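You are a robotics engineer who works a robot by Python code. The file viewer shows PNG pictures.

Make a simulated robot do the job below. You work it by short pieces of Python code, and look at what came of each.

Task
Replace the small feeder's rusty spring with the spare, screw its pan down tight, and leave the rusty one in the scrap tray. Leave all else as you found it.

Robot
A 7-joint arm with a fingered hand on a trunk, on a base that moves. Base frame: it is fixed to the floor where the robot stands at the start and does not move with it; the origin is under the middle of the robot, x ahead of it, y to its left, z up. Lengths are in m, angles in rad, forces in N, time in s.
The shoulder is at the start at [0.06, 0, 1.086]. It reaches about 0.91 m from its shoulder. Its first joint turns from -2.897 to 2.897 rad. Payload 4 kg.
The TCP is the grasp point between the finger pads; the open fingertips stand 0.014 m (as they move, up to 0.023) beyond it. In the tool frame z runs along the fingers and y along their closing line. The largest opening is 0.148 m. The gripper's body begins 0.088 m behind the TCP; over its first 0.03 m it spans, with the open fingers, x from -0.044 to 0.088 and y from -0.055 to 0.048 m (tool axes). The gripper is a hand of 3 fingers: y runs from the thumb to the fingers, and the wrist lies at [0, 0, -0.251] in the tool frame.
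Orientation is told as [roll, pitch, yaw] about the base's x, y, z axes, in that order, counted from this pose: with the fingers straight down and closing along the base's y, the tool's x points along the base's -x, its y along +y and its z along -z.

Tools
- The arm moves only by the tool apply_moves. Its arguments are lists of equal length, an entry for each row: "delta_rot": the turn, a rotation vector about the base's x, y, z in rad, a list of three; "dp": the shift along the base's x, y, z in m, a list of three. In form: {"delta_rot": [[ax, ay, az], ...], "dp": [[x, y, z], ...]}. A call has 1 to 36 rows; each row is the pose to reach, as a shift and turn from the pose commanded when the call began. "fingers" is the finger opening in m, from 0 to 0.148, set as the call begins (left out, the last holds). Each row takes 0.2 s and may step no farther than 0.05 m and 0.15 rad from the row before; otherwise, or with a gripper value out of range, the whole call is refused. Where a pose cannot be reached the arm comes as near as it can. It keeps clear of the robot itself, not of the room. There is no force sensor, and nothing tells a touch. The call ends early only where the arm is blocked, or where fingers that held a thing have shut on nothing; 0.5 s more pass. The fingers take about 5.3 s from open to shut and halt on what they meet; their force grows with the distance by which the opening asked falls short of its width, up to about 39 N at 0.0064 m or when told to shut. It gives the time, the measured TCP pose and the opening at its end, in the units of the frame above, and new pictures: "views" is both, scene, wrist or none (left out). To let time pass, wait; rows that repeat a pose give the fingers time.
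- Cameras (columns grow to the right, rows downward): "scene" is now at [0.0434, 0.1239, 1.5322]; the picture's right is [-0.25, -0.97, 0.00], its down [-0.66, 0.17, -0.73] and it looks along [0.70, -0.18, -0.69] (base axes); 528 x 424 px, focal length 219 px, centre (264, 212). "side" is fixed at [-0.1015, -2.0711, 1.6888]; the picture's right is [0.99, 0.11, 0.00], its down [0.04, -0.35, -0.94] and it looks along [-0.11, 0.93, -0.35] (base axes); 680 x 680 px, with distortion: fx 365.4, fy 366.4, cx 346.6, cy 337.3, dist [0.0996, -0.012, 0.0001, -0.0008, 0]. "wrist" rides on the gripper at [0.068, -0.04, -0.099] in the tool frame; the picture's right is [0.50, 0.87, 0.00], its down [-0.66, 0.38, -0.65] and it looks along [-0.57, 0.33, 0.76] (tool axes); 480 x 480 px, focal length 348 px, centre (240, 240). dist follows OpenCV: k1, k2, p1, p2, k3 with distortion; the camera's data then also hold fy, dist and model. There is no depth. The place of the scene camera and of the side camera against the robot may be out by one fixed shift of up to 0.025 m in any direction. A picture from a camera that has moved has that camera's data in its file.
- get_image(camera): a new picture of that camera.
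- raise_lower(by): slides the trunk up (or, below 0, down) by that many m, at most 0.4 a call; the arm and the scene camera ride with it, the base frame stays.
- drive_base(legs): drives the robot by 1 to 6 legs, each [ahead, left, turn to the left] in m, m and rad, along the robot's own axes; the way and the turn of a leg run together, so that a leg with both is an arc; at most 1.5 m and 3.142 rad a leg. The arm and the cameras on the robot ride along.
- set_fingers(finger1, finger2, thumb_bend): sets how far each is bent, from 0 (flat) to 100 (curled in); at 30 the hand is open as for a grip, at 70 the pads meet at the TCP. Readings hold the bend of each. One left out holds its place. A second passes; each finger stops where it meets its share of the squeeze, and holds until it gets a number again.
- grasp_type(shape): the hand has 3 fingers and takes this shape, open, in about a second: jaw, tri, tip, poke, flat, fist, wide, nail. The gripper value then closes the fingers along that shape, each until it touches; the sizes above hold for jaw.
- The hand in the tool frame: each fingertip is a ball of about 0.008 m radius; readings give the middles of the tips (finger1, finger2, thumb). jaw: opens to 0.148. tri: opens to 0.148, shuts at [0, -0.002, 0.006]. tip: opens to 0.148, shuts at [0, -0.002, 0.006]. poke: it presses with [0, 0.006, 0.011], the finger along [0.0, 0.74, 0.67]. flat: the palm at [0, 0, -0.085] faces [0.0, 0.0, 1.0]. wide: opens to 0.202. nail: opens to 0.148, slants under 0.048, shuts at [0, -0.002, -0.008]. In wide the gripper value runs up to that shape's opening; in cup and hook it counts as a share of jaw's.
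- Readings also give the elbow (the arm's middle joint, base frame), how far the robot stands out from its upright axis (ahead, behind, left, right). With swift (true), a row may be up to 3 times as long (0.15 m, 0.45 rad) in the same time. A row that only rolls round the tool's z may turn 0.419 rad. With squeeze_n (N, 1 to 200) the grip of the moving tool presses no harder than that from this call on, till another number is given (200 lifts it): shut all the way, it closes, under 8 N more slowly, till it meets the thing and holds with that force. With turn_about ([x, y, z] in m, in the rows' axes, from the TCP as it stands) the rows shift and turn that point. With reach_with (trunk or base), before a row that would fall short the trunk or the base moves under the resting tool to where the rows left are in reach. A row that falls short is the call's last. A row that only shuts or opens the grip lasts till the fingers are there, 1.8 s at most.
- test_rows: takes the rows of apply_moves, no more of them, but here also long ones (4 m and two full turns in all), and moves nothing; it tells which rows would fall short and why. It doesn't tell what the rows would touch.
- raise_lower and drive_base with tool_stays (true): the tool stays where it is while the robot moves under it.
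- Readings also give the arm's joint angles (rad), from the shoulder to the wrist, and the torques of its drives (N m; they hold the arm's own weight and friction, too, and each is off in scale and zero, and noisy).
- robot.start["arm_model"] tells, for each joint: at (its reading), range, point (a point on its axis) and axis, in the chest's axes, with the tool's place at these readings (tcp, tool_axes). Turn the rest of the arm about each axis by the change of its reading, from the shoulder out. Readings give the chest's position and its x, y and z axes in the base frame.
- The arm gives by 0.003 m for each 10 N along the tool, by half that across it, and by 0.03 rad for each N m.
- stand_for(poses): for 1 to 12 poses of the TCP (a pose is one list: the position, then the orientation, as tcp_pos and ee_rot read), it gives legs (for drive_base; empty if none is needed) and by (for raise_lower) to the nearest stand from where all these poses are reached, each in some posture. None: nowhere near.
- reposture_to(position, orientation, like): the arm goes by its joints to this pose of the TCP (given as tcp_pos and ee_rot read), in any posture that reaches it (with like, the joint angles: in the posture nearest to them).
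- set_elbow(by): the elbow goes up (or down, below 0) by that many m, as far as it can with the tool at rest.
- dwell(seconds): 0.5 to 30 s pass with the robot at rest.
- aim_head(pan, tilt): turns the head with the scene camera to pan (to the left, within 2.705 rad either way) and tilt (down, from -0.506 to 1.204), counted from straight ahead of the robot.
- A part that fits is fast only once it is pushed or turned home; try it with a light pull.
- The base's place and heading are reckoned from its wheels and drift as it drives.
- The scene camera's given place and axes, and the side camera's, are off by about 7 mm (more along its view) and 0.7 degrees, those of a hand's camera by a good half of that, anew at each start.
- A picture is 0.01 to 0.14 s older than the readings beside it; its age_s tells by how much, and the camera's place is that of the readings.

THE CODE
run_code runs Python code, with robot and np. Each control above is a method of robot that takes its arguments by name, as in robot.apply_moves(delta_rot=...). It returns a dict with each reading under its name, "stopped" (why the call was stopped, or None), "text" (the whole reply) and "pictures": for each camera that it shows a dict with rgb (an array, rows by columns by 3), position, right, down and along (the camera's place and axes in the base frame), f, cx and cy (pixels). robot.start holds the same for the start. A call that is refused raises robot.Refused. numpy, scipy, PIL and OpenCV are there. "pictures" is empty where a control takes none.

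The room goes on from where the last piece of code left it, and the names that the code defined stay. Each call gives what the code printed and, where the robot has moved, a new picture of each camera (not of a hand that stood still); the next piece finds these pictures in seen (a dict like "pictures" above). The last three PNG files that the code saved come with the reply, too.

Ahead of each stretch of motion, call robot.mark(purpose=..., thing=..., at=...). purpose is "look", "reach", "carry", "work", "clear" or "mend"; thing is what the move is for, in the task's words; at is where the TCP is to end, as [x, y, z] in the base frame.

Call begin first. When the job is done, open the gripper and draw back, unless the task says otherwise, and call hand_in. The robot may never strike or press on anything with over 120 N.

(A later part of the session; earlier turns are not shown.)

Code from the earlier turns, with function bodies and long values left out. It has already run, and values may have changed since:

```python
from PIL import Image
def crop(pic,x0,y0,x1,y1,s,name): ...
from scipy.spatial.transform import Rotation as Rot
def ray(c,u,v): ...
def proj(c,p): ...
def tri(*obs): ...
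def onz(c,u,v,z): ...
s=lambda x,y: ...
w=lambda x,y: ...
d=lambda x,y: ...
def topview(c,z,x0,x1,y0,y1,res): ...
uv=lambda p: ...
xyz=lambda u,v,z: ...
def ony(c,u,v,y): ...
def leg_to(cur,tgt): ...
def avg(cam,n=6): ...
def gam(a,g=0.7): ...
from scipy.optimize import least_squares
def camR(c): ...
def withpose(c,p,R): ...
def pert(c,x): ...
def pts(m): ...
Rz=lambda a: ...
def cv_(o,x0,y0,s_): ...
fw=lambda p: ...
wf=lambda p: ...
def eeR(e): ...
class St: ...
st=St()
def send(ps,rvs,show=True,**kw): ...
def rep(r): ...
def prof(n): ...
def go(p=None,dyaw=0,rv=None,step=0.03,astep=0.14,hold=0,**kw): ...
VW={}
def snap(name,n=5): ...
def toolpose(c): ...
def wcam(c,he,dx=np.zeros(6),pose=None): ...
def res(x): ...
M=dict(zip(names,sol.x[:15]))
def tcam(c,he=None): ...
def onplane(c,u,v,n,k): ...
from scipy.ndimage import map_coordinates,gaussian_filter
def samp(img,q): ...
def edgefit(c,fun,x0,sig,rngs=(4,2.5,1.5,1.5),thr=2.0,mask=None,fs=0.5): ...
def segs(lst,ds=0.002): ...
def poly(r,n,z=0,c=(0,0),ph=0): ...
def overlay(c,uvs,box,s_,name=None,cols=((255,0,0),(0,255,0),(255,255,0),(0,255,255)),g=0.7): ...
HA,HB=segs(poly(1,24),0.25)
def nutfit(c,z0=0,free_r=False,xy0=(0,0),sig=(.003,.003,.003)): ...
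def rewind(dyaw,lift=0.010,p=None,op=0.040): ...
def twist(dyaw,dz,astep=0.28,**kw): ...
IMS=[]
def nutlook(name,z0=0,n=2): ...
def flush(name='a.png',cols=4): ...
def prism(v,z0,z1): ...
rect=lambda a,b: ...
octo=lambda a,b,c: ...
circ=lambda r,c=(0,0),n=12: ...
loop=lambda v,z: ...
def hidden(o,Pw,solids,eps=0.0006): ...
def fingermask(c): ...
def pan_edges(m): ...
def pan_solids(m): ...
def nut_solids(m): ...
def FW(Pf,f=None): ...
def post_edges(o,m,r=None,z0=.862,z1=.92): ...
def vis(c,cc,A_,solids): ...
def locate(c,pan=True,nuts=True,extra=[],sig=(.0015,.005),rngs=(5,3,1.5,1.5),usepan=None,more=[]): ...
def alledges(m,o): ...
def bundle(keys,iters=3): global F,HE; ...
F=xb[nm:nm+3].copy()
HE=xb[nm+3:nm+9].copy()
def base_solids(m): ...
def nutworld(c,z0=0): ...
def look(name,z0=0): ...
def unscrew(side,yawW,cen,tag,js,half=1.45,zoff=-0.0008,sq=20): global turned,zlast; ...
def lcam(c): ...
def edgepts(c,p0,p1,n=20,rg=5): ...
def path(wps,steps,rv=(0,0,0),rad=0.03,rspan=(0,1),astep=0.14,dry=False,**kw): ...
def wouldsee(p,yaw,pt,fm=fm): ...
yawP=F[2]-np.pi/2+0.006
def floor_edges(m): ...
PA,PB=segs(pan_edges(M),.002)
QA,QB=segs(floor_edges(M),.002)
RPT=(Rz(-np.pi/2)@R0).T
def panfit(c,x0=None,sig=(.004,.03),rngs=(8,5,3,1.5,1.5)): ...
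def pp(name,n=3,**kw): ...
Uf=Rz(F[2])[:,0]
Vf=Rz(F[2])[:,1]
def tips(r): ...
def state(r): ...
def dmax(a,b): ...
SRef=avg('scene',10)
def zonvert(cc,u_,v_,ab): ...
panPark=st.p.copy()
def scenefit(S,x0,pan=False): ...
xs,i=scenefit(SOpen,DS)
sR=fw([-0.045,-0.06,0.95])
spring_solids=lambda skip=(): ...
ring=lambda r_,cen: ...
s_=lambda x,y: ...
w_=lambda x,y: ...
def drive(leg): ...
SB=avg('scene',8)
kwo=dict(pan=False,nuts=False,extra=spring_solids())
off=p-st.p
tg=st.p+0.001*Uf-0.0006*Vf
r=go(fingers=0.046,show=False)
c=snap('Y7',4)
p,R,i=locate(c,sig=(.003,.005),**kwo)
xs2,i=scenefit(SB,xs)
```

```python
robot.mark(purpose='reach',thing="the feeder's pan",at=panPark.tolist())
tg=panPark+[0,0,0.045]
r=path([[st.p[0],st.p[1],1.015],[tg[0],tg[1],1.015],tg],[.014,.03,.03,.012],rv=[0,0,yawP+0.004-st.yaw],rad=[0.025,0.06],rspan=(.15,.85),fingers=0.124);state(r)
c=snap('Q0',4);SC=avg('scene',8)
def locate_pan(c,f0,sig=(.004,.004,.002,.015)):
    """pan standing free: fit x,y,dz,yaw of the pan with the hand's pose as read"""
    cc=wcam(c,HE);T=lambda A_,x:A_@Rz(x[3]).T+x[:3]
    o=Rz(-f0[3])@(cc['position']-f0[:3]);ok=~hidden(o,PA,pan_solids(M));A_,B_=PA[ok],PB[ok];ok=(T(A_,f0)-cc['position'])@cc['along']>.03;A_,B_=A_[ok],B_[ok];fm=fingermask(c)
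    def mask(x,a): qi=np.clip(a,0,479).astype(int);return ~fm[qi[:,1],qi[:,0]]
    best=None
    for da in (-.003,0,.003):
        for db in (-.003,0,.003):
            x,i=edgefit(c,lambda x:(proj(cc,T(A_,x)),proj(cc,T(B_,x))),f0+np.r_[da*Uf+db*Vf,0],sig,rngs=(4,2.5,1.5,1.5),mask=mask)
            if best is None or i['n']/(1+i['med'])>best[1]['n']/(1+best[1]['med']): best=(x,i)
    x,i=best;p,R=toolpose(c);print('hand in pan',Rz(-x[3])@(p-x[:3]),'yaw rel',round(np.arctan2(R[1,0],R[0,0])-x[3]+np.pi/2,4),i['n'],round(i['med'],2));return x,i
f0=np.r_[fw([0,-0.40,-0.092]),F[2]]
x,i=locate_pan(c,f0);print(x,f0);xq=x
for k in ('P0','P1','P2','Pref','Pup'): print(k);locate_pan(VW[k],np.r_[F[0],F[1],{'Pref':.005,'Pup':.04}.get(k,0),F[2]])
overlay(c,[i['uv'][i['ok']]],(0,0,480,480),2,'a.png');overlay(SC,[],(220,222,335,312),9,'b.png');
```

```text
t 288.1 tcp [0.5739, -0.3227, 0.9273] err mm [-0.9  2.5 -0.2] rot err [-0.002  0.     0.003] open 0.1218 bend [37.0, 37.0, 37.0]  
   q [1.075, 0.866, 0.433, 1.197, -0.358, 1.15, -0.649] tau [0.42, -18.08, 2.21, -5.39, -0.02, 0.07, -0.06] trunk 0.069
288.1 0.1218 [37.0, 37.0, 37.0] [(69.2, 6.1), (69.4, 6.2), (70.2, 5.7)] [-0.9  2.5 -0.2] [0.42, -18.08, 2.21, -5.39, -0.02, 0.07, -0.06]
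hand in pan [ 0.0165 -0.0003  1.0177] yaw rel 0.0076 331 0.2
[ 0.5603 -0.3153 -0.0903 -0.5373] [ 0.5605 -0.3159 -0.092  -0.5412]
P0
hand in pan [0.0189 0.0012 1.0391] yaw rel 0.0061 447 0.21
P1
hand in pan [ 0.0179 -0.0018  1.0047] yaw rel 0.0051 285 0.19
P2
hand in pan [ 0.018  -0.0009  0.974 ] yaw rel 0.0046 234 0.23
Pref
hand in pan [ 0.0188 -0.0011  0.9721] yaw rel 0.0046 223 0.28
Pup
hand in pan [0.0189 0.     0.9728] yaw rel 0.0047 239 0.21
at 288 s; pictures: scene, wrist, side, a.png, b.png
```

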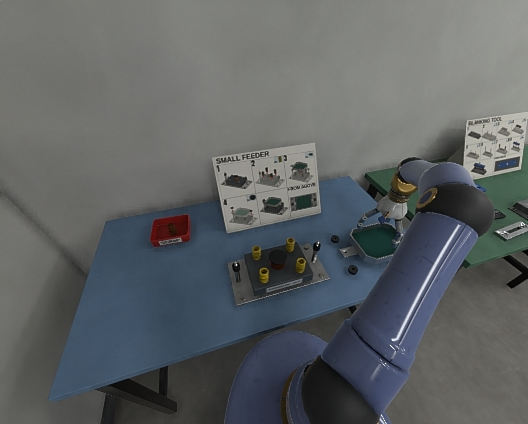

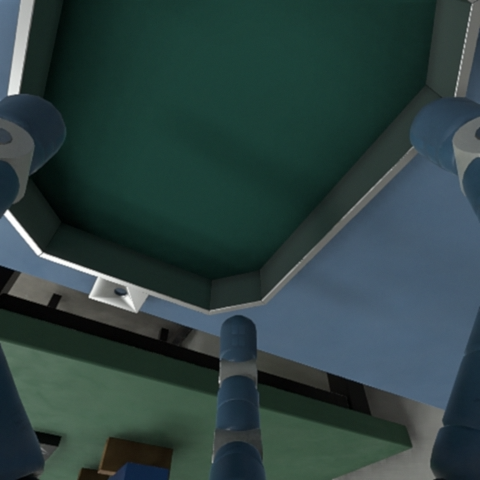

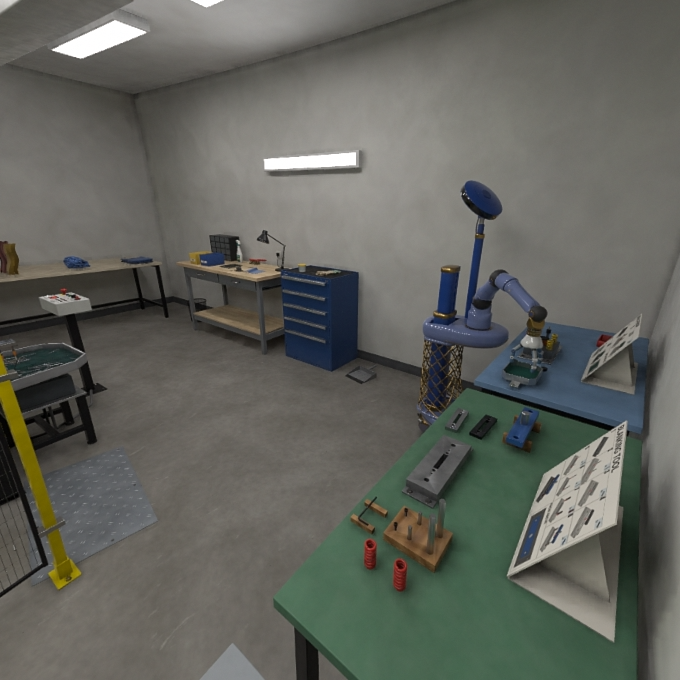

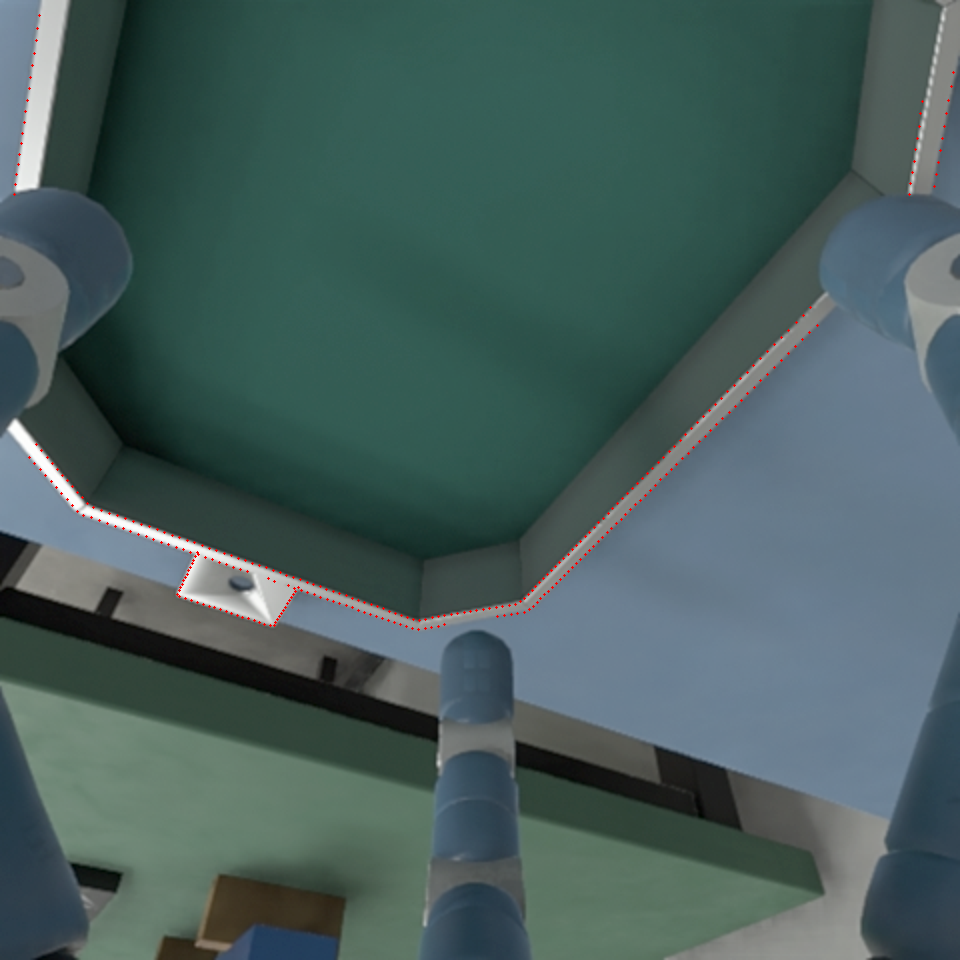

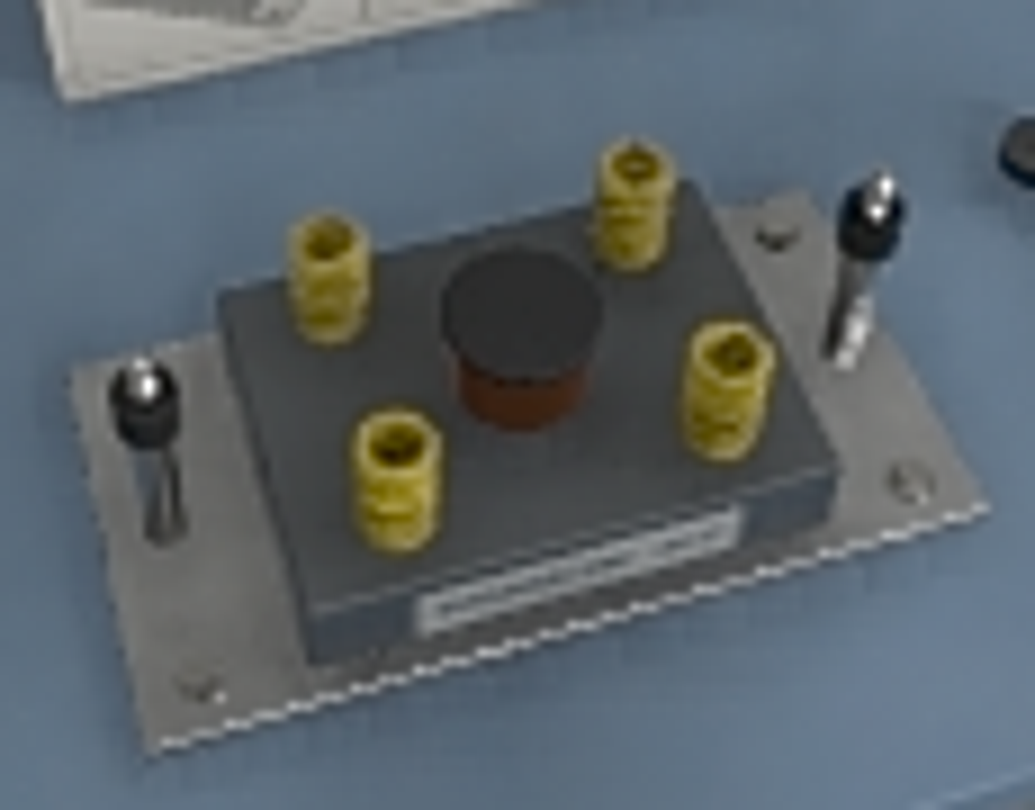

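```python
tg=st.p+0.002*Uf+0.0006*Vf;tg[2]=0.8835
r=go(tg,dyaw=-0.002,step=0.012,show=False);state(r)
r=robot.set_fingers(finger1=27,finger2=27,thumb_bend=22);st.r=r;state(r);c0=snap('Q1',1)
robot.mark(purpose='carry',thing="the feeder's pan",at=fw([0.0189,0,0.9735]).tolist())
r=go(st.p+[0,0,0.008],step=0.003,show=False);state(r);c1=snap('Q2',2)
Image.fromarray(np.hstack([gam(x['rgb']) for x in (VW['Pdn'],c0,c1)])).save('a.png')
locate_pan(c1,xq+[0,0,0.008,0]);
```

```text
289.6 0.1218 [37.0, 37.0, 37.0] [(69.2, 6.1), (69.4, 6.2), (70.2, 5.7)] [-1.2  0.2 -0.1] [-0.24, -18.22, 2.19, -4.99, -0.04, -0.02, -0.01]
290.8 0.1225 [32.0, 32.0, 32.0] [(78.1, 7.0), (77.1, 6.8), (81.0, 4.9)] [-1.6  0.5  0. ] [-0.3, -17.95, 2.89, -5.75, 0.08, -0.24, 0.01]
291.9 0.1214 [30.0, 31.0, 32.0] [(82.0, 4.9), (81.8, 6.4), (77.5, 6.5)] [-1.9  1.5 -2.9] [-0.26, -21.28, 2.93, -6.56, -0.03, 0.08, -0.02]
hand in pan [ 0.0197 -0.0059  0.9717] yaw rel 0.0097 189 0.18
at 292 s; pictures: scene, wrist, side, a.png
```

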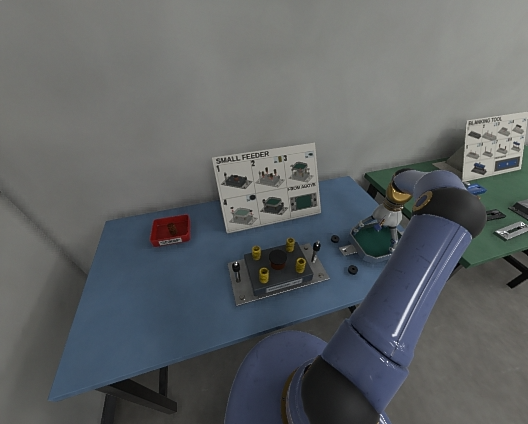

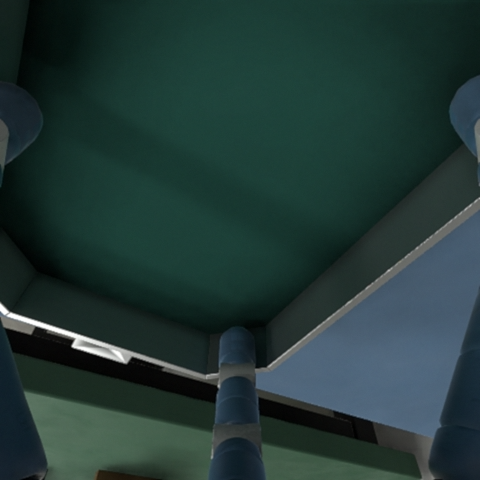

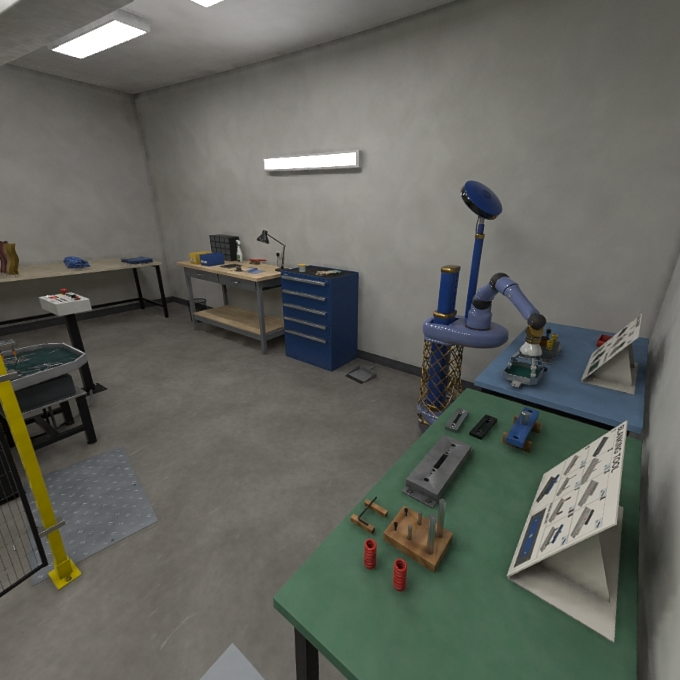

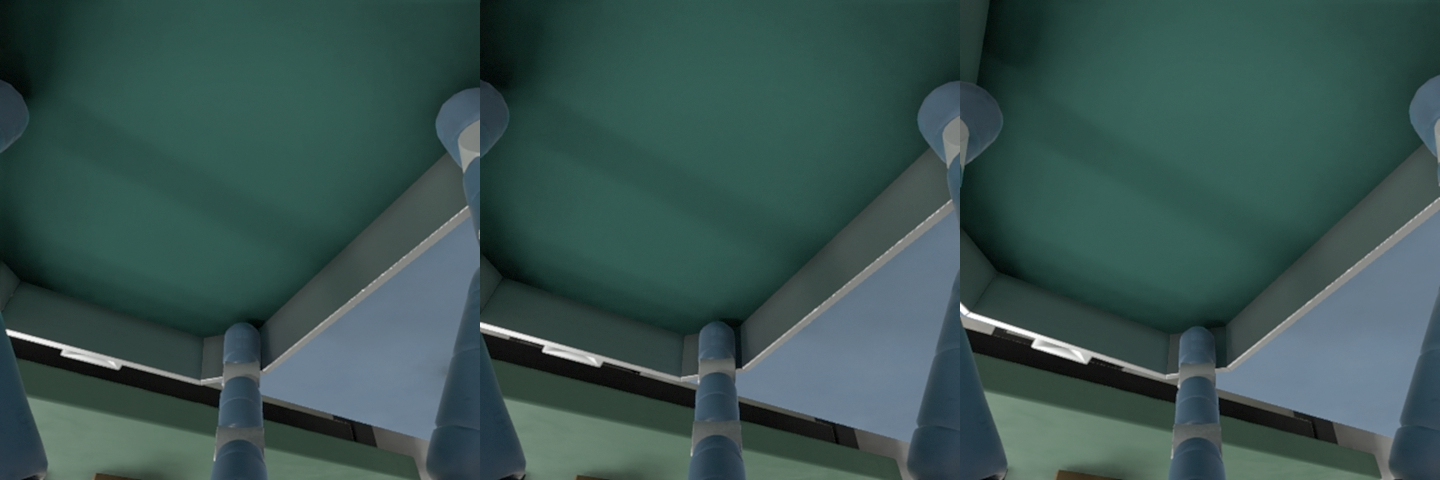

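```python
c0=snap('Q3',1);IMS.append(gam(c0['rgb']))
for j in range(3):
    r=robot.dwell(seconds=0.6);st.r=r;state(r);c=snap(f'Q3{j}',1);IMS.append(gam(c['rgb']));print(dmax(c,c0));c0=c
flush()
D3=avg('side',4);crop(gam(D3['rgb']),490,345,560,400,12,'c.png')
```

```text
292.5 0.1215 [30.0, 31.0, 32.0] [(82.0, 4.9), (81.8, 6.4), (77.5, 6.5)] [-1.4  1.5  1.2] [-0.83, -20.61, 2.61, -6.69, -0.04, 0.08, 0.0]
237.98582590093366
293.1 0.1215 [30.0, 31.0, 32.0] [(82.0, 4.9), (81.8, 6.4), (77.5, 6.5)] [-1.4  1.5  1.1] [-0.28, -20.83, 2.73, -6.45, -0.03, 0.07, -0.03]
16.902262931771332
293.7 0.1215 [30.0, 31.0, 32.0] [(82.0, 4.9), (81.8, 6.4), (77.5, 6.5)] [-1.4  1.5  1.1] [-0.23, -20.79, 2.79, -6.31, -0.03, 0.1, -0.02]
9.266939300900935
at 294 s; pictures: scene, wrist, side, a.png, c.png
```

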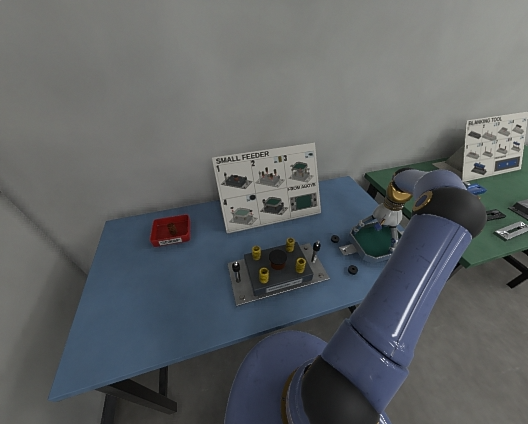

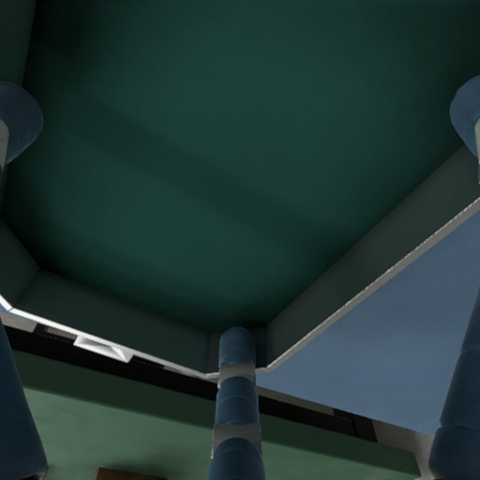

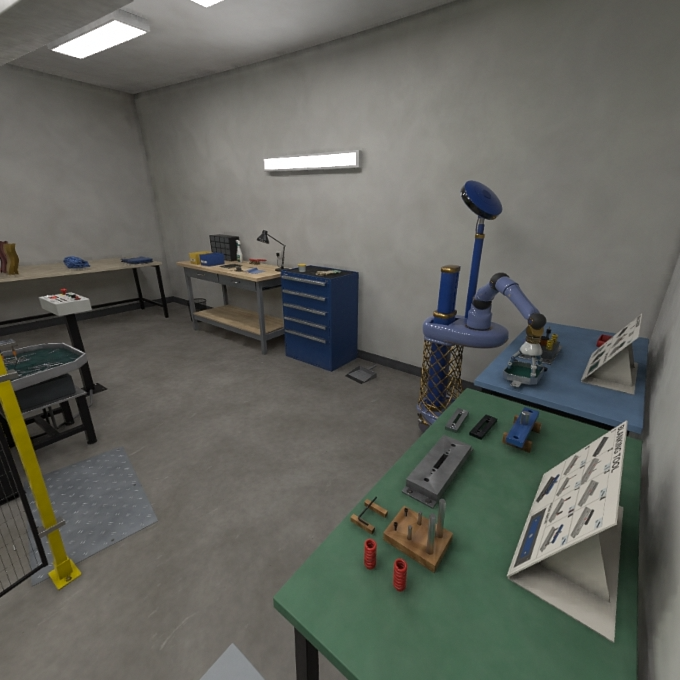

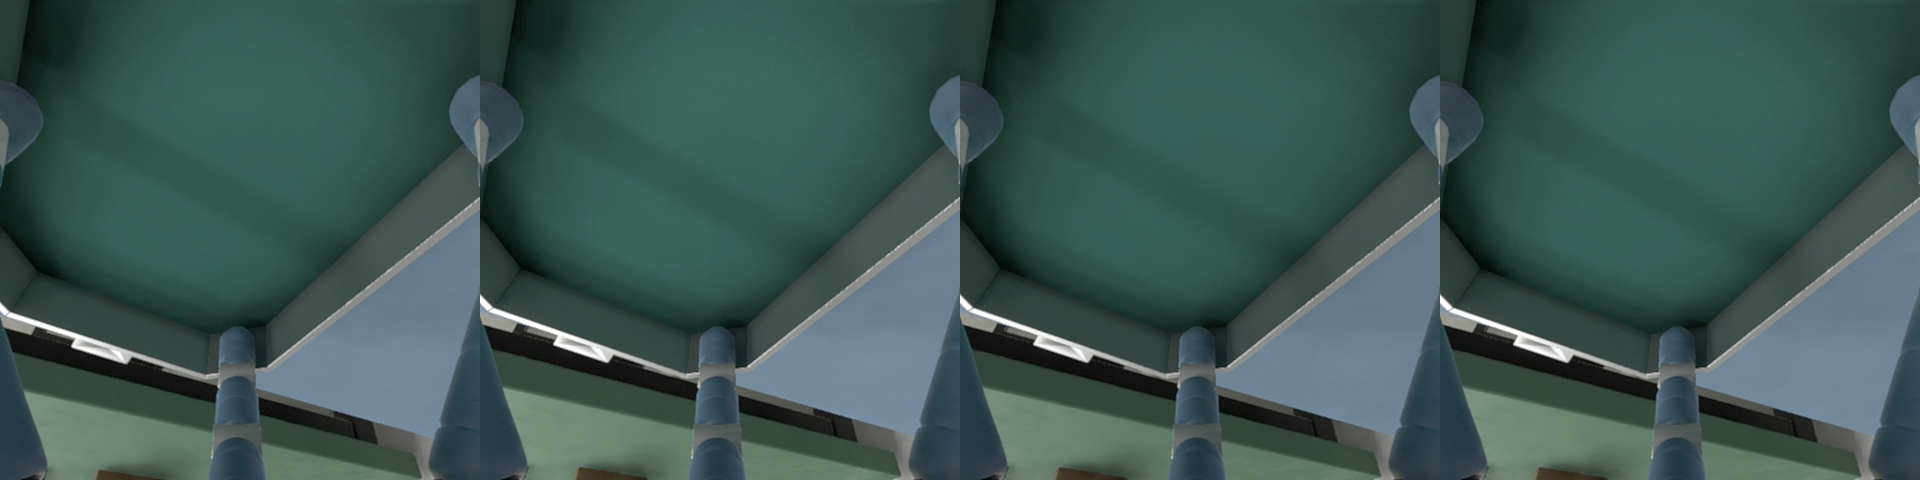

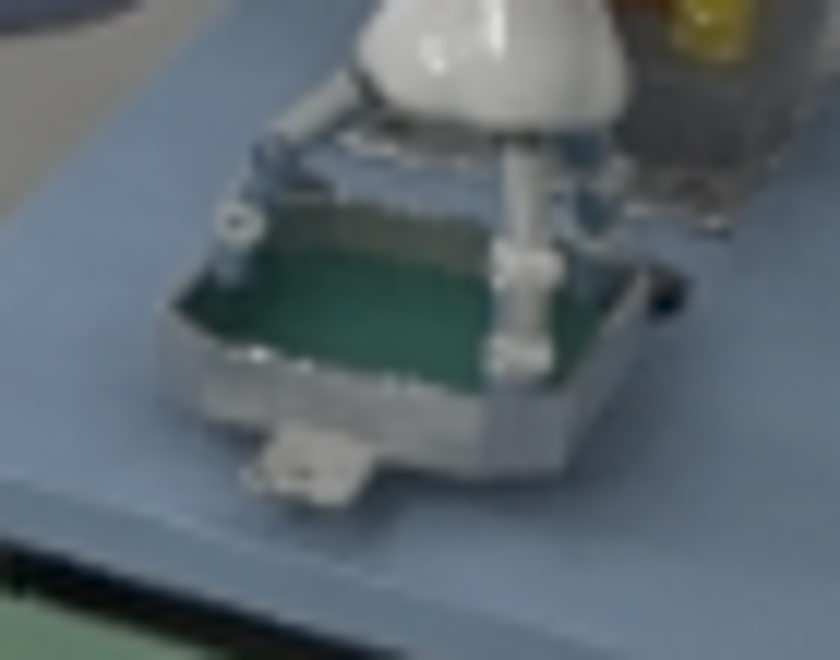

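```python
robot.mark(purpose='mend',thing="the feeder's pan",at=(st.p-[0,0,0.009]).tolist())
r=go(st.p-[0,0,0.009],step=0.0035,squeeze_n=200,show=False);state(r);print(r['shape']);IMS.append(gam(snap('Q4',1)['rgb']))
r=robot.set_fingers(finger1=27,finger2=27,thumb_bend=21);st.r=r;state(r);c0=snap('Q5',1);IMS.append(gam(c0['rgb']))
for j in range(2):
    r=robot.dwell(seconds=0.8);st.r=r;state(r);c=snap(f'Q5{j}',1);IMS.append(gam(c['rgb']));print(dmax(c,c0));c0=c
flush()
```

```text
295.0 0.1217 [32.0, 32.0, 28.0] [(78.2, 7.3), (77.8, 6.8), (82.8, 5.3)] [-1.2  0.   7.4] [0.98, -13.91, 0.66, -3.19, -0.1, 0.29, -0.01]
fingers
295.9 0.1219 [32.0, 33.0, 25.0] [(77.2, 8.1), (77.2, 7.1), (82.9, 3.6)] [ 0.1 -0.8  6.8] [1.44, -13.85, 0.82, -2.48, -0.24, 0.46, -0.03]
296.7 0.1219 [32.0, 33.0, 25.0] [(77.2, 8.1), (77.2, 7.1), (82.9, 3.6)] [ 0.1 -0.8  6.8] [1.12, -13.79, 0.54, -2.5, -0.28, 0.51, -0.03]
54.61374433145239
297.5 0.1219 [32.0, 33.0, 25.0] [(77.2, 8.1), (77.2, 7.1), (82.9, 3.6)] [ 0.1 -0.8  6.8] [1.04, -14.06, 0.41, -2.44, -0.31, 0.52, -0.03]
6.776194557901293
at 298 s; pictures: scene, wrist, side, a.png
```

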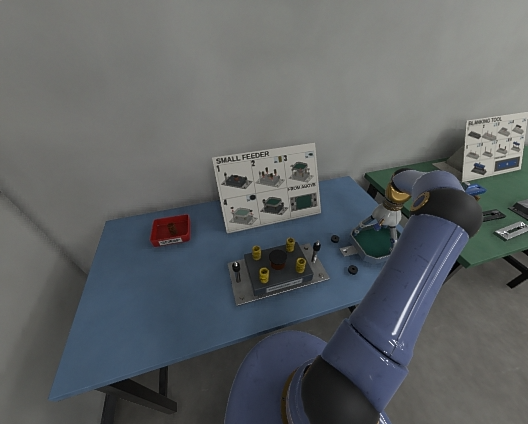

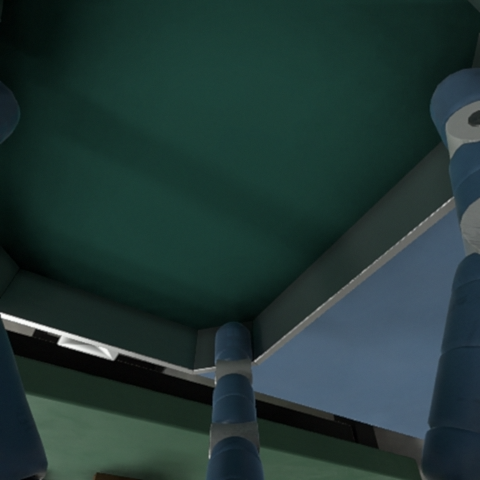

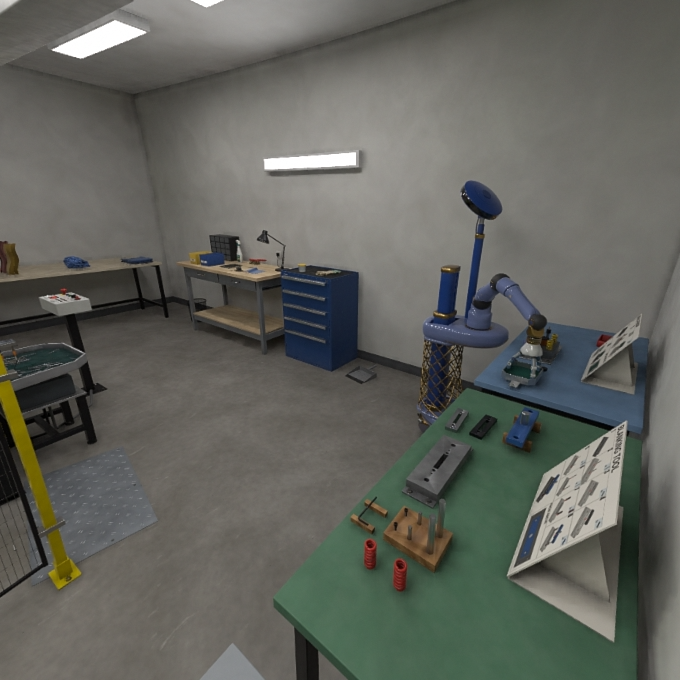

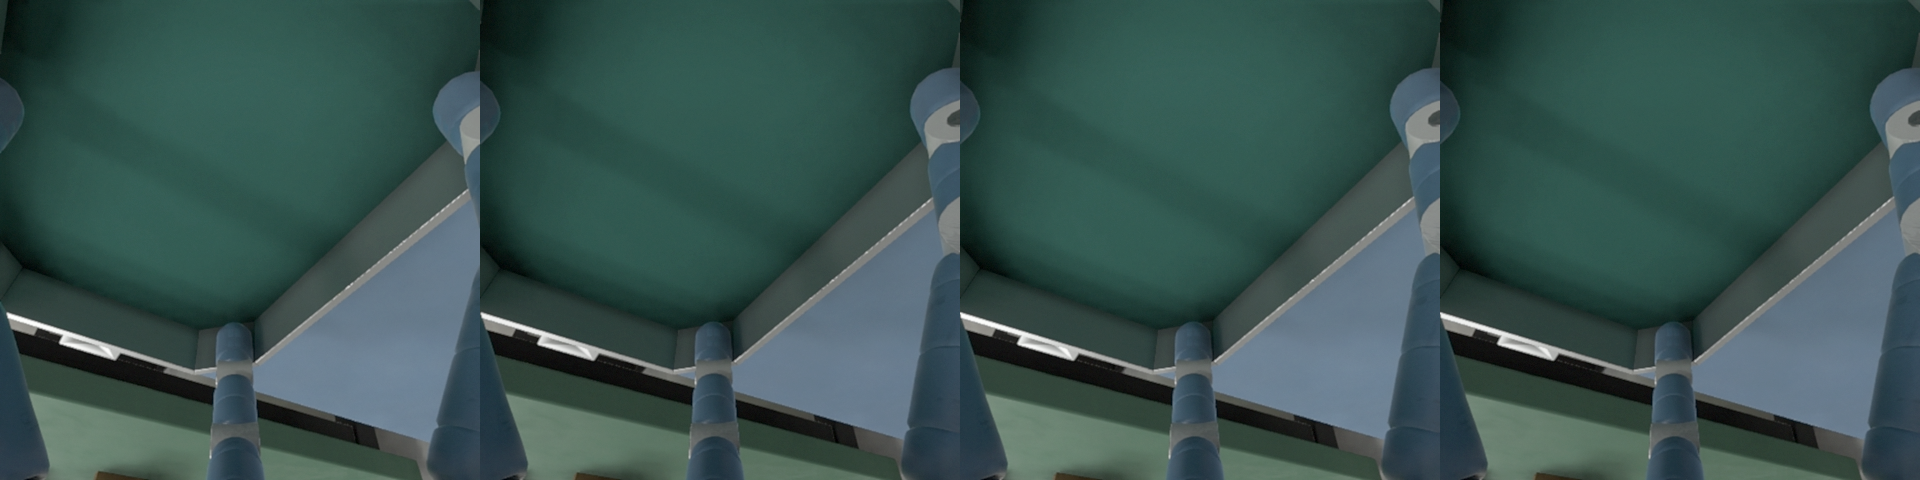

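```python
r=robot.set_fingers(finger1=34,finger2=34,thumb_bend=33);st.r=r;state(r);c=snap('Q6',2);IMS.append(gam(c['rgb']));locate_pan(c,xq)
assert r['tcp_pos'][2]-st.p[2]<0.003
r=robot.set_fingers(finger1=27,finger2=27,thumb_bend=22);st.r=r;state(r);c=snap('Q7',2);IMS.append(gam(c['rgb']));locate_pan(c,xq)
robot.mark(purpose='carry',thing="the feeder's pan",at=fw([0.0189,0,0.9735]).tolist())
r=go(st.p+[0,0,0.008],step=0.0025,show=False);state(r);c0=snap('Q8',1);IMS.append(gam(c0['rgb']))
r=robot.dwell(seconds=1.2);st.r=r;state(r);c=snap('Q9',2);IMS.append(gam(c['rgb']));locate_pan(c,xq+[0,0,.007,0])
flush()
```

```text
298.8 0.1161 [33.0, 34.0, 34.0] [(75.9, 2.1), (74.2, 5.3), (72.6, 5.8)] [0.5 2.  0. ] [0.0, -18.53, 2.25, -5.04, 0.0, 0.06, -0.01]
hand in pan [0.0133 0.0041 0.9764] yaw rel 0.076 165 0.18
300.1 0.1228 [31.0, 33.0, 33.0] [(80.5, 7.2), (76.6, 8.7), (79.1, 4.5)] [-2.1  1.2 -0.8] [-1.61, -18.63, 3.15, -5.72, 0.34, -0.24, 0.01]
hand in pan [ 0.0177 -0.0012  0.9723] yaw rel 0.0425 228 0.2
301.5 0.1223 [31.0, 32.0, 33.0] [(81.2, 5.7), (77.1, 7.2), (77.6, 4.3)] [-1.3 -0.7 -0.3] [-0.11, -22.34, 2.98, -6.78, 0.01, 0.17, -0.04]
302.7 0.1223 [31.0, 32.0, 33.0] [(81.2, 5.7), (77.1, 7.2), (77.6, 4.3)] [-1.   0.2  0.5] [-0.3, -21.59, 2.79, -6.64, -0.08, 0.12, 0.02]
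hand in pan [0.0161 0.0033 0.9759] yaw rel 0.0301 141 0.23
at 303 s; pictures: scene, wrist, side, a.png
```

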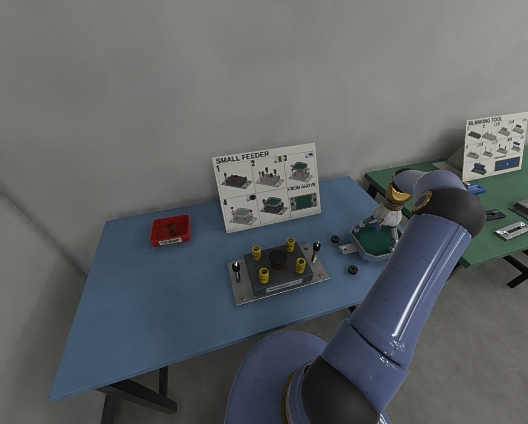

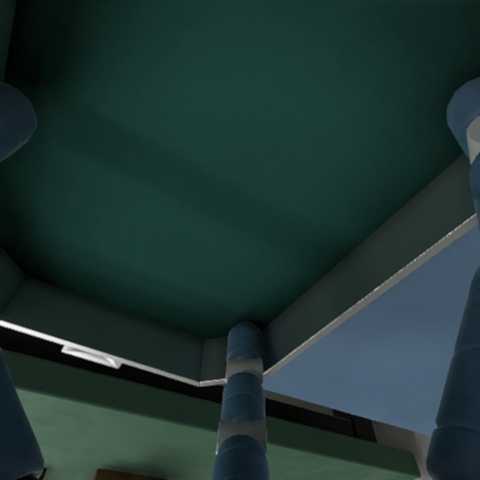

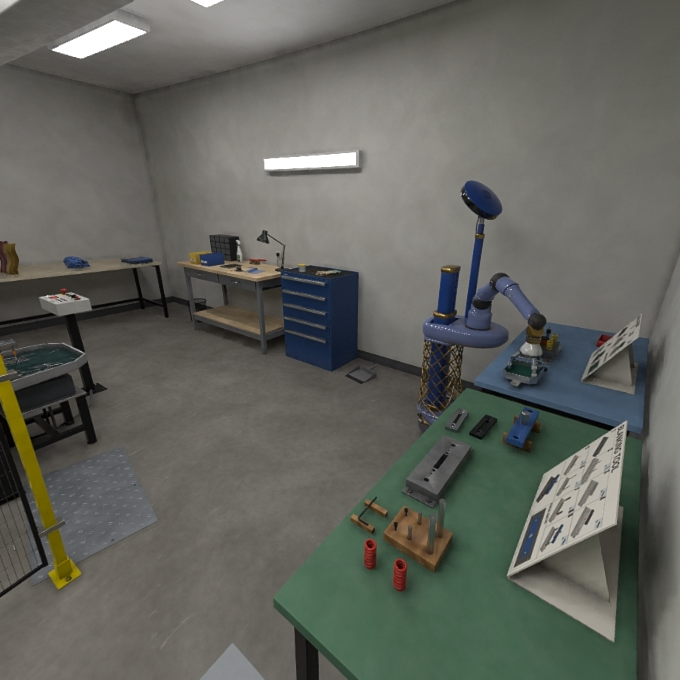

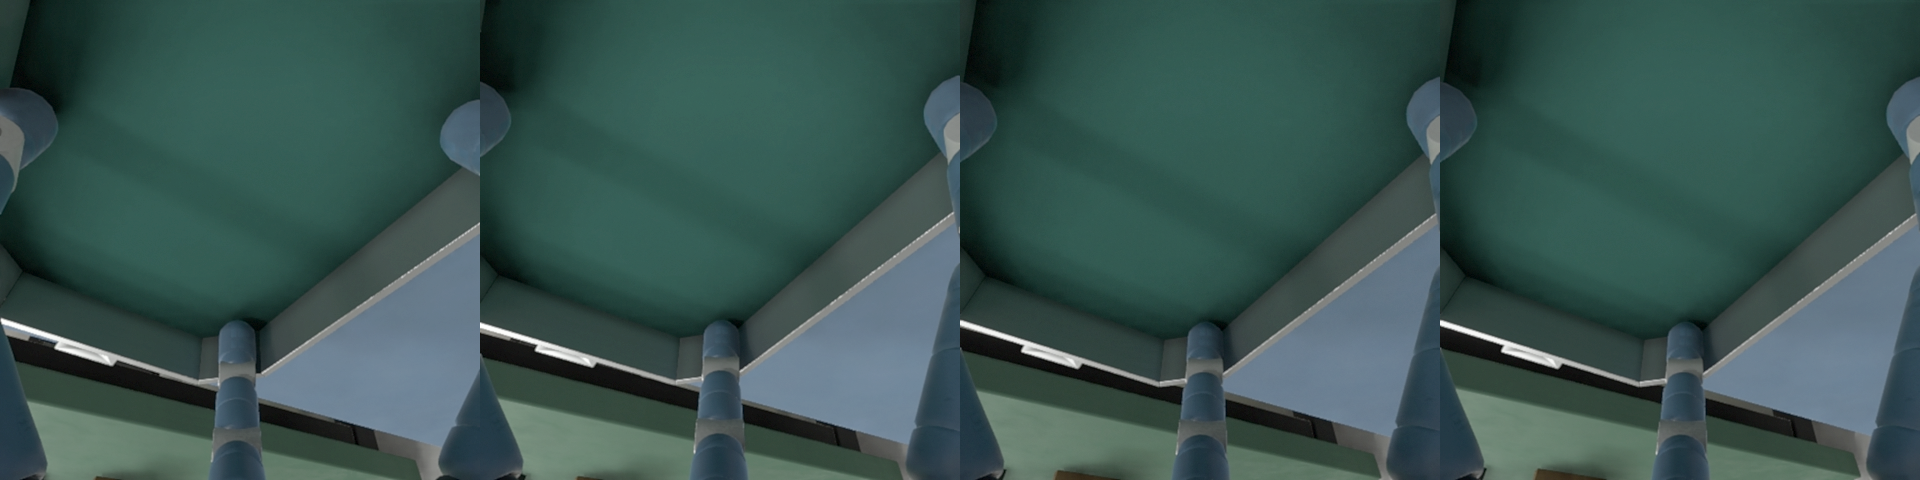

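```python
def prep(c,sg=0.7): return gaussian_filter(255*(c['rgb']/255.)**0.5,(sg,sg,0))
def nrm(a,b):
    t=b-a;t/=np.linalg.norm(t,axis=1)[:,None]+1e-12;return t,np.c_[-t[:,1],t[:,0]]
def profs(img,a,b,ss,wd=1.5):
    t,n=nrm(a,b);q=a[:,None]+ss[None,:,None]*n[:,None]
    p=np.mean([samp(img,q+k*t[:,None]) for k in (-wd,0,wd)],0);return p,n
def tmatch(ref,a0,b0,img,a,b,rg,h=3.0,thr=0.85,mins=3.):
    ds=.1;nh=int(h/ds);nr=int(rg/ds)
    T_,_=profs(ref,a0,b0,np.arange(-nh,nh+1)*ds);P_,n=profs(img,a,b,np.arange(-nh-nr,nh+nr+1)*ds)
    T_=T_-T_.mean(1,keepdims=True);tn=np.sqrt((T_**2).sum((1,2)))
    W_=np.lib.stride_tricks.sliding_window_view(P_,2*nh+1,axis=1);W_=W_-W_.mean(3,keepdims=True)
    wn=np.sqrt((W_**2).sum((2,3)));dot=np.einsum('nscl,nlc->ns',W_,T_);cc=dot/(wn*tn[:,None]+1e-9)
    sc=cc-0.15*np.abs(np.log((wn+1e-6)/(tn[:,None]+1e-6))).clip(0.3)
    j=sc.argmax(1);ok=(cc[np.arange(len(j)),j]>thr)&(j>0)&(j<2*nr)&(tn/np.sqrt(T_[0].size)>mins)
    return a+((j-nr)*ds)[:,None]*n,n,ok
cenP=np.array([0,0,.956])
def panT(A_,x): return ((A_-cenP)@Rot.from_rotvec(x[3:]).as_matrix().T+cenP+x[:3]-[.0175,0,.9745])@RPT.T
def pantrack(c,refs,x0,rngs=(14,7,3,2,2),show=True):
    tc=tcam(c);img=prep(c);fm=fingermask(c);D=[]
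    for ref,xr in refs:
        o=RPT.T@tc['position']+[.0175,0,.9745]-xr[:3];ok=~hidden(o,PA,pan_solids(M));A_=np.r_[PA[ok],QA];B_=np.r_[PB[ok],QB]
        a0=proj(tc,panT(A_,xr));qi=np.clip(a0,0,479).astype(int)
        ok=((panT(A_,xr)-tc['position'])@tc['along']>.03)&(a0>4).all(1)&(a0<475).all(1)&~fingermask(ref)[qi[:,1],qi[:,0]];A_,B_=A_[ok],B_[ok]
        D.append((prep(ref),A_,B_,proj(tc,panT(A_,xr)),proj(tc,panT(B_,xr))))
    x=np.array(x0,float)
    for rg in rngs:
        E=[]
        for ri,A_,B_,a0,b0 in D:
            a=proj(tc,panT(A_,x));tg,n,ok=tmatch(ri,a0,b0,img,a,proj(tc,panT(B_,x)),rg,h=4 if rg>3 else 3,mins=1.5);qi=np.clip(tg,0,479).astype(int)
            ok&=~fm[qi[:,1],qi[:,0]]&(tg>3).all(1)&(tg<476).all(1);E.append((A_[ok],tg[ok],n[ok]))
        A_,tg,n=[np.concatenate(z) for z in zip(*E)];fs=max(.4,rg/6)
        def rs(y):
            e=((proj(tc,panT(A_,y))-tg)*n).sum(1)/fs;return np.r_[.6*np.sign(e)*np.sqrt(np.log1p(e*e)),(y-x0)/([.005]*3+[.04]*3)]
        so=least_squares(rs,x,x_scale=[.001]*3+[.01]*3);x=so.x
    e=((proj(tc,panT(A_,x))-tg)*n).sum(1);C=np.linalg.inv(so.jac.T@so.jac)
    if show: print('pan mm',np.round(x[:3]*1000,2),'mrad',np.round(x[3:]*1000,1),len(e),'med',round(float(np.median(np.abs(e))),2),'sd',np.round(np.sqrt(np.diag(C))*1000,2));IMS.append(overlay(c,[proj(tc,panT(A_,x))],(0,0,480,420),1.6))
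    return x,C
xref=np.array([.0175-.0188,0.0007,.9745-.9724,0,0,-.0046])
x_up,_=pantrack(VW['Pup'],[(VW['Pref'],xref)],xref)
x_dn,_=pantrack(VW['Pdn'],[(VW['Pref'],xref)],xref)
x_p2,_=pantrack(VW['P2'],[(VW['Pref'],xref)],xref)
x_p7,_=pantrack(VW['P7'],[(VW['Pref'],xref)],xref)
c=snap('Q10',6)
x_n,_=pantrack(c,[(VW['Pref'],xref)],xref)
x_n,_=pantrack(c,[(VW['Pdn'],x_up)],xref)
flush(cols=3)
```

```text
pan mm [-1.65  0.7   1.99] mrad [-0.3  4.1 -4.6] 350 med 0.11 sd [0.17 0.2  0.14 1.45 1.42 1.5 ]
pan mm [-1.17  1.03  1.8 ] mrad [-5.2  7.4 -8.4] 275 med 0.18 sd [0.21 0.25 0.17 1.75 1.91 1.81]
pan mm [-0.93  0.67  0.31] mrad [ 1.8 -8.  -1.4] 306 med 0.1 sd [0.18 0.2  0.15 1.43 1.45 1.54]
pan mm [ 0.77  0.13 -1.11] mrad [ 1.6 -6.  -6.9] 296 med 0.1 sd [0.19 0.22 0.16 1.5  1.56 1.66]
pan mm [1.54 1.44 1.06] mrad [ -3.4 -25.5 -30.1] 276 med 0.11 sd [0.2  0.24 0.16 1.72 1.91 1.8 ]
pan mm [1.17 0.99 1.15] mrad [  1.2 -28.2 -26.8] 371 med 0.1 sd [0.16 0.19 0.13 1.23 1.35 1.37]
at 303 s; pictures: none, as the robot has not moved
```

```python
R90=Rz(np.pi/2)
def panworld(p,R,x): return p+R@R90@(cenP+x[:3]-[.0175,0,.9745]),R@R90@Rot.from_rotvec(x[3:]).as_matrix()
acc=[]
for k in ('P2','P7','P90','Pb2','Pe2','Pref','Pup'):
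    c=VW[k];x,_=pantrack(c,[(VW['Pref'],xref)],xref,show=False);c['px']=x
    pw,Rw=panworld(np.array(c['r']['tcp_pos']),eeR(c['r']['ee_rot']),x);e=Rot.from_matrix(Rz(-F[2])@Rw).as_rotvec();acc.append(np.r_[wf(pw),e]);print(k,np.round(acc[-1]*1000,1))
bias=np.mean(acc[:6],0);bias[2]=np.mean([a[2] for a in acc[:5]]);print(bias*1000)
RseatW=Rz(F[2]+0.005)@Rot.from_rotvec(bias[3:]).as_matrix();pseatW=fw(bias[:3])-[0.0007,-0.0013,0]
xn=np.array([1.3,1.15,1.1,-1,-27,-28.3])/1000
Rt=RseatW@Rot.from_rotvec(xn[3:]).as_matrix().T@R90.T;pt=pseatW-Rt@R90@(cenP+xn[:3]-[.0175,0,.9745])
rv=Rot.from_matrix(Rt@st.R.T).as_rotvec();print(pt,wf(pt),rv)
assert np.linalg.norm(rv)<0.06 and np.linalg.norm(wf(pt)-[.018,0,.973])<.006
robot.mark(purpose='carry',thing="the feeder's pan",at=pt.tolist())
hi=pt[2]+0.05
r=path([[st.p[0],st.p[1],hi],[pt[0],pt[1],hi],pt+[0,0,0.024]],[.008,.022,.02,.005],rv=rv,rad=[0.06,0.02],rspan=(.1,.7));state(r)
c=snap('H0',6);SH0=avg('scene',10)
x_h,Ch=pantrack(c,[(VW['Pref'],xref),(VW['Pup'],x_up)],xn);flush()
Image.fromarray(np.vstack([overlay(SRef,[],(225,217,340,302),9),overlay(SH0,[],(222,217,337,302),9)])).save('b.png')
```

```text
P2 [ -2.5  -0.4 956.7  -1.2  -6.    3.6]
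P7 [ -1.4  -1.4 956.3  -2.4  -7.   -1.8]
P90 [ -1.9  -1.2 956.3   0.   -5.1   0. ]
Pb2 [ -1.1  -0.4 956.7   1.   -5.3   1.6]
Pe2 [ -2.7  -0.9 958.3  -1.6  -7.3   3.2]
Pref [ -1.9  -0.2 962.7  -1.   -3.    3.4]
Pup [ -1.5   1.2 998.4  -2.3   3.1   0.4]
[ -1.9153  -0.7431 956.8796  -0.8584  -5.6209   1.6833]
[0.7778 0.0195 0.9739] [ 0.0134 -0.0006  0.9739] [0.0109 0.0184 0.027 ]
t 309.1 tcp [0.7778, 0.0205, 0.9986] err mm [-0.   1.   0.7] rot err [-0.001  0.001 -0.001] open 0.122 bend [31.0, 32.0, 33.0]  
   q [0.698, 0.265, 0.71, 1.981, -0.208, 0.99, 0.075] tau [-0.43, -10.97, 1.73, -6.56, 0.06, 0.2, -0.02] trunk 0.069
309.1 0.122 [31.0, 32.0, 33.0] [(81.2, 5.7), (79.6, 7.1), (77.6, 4.3)] [-0.   1.   0.7] [-0.43, -10.97, 1.73, -6.56, 0.06, 0.2, -0.02]
pan mm [ 2.2  -0.02  0.14] mrad [ -2.8 -44.9 -18.8] 717 med 0.1 sd [0.12 0.14 0.1  0.96 0.99 1.06]
at 309 s; pictures: scene, wrist, side, a.png, b.png
```

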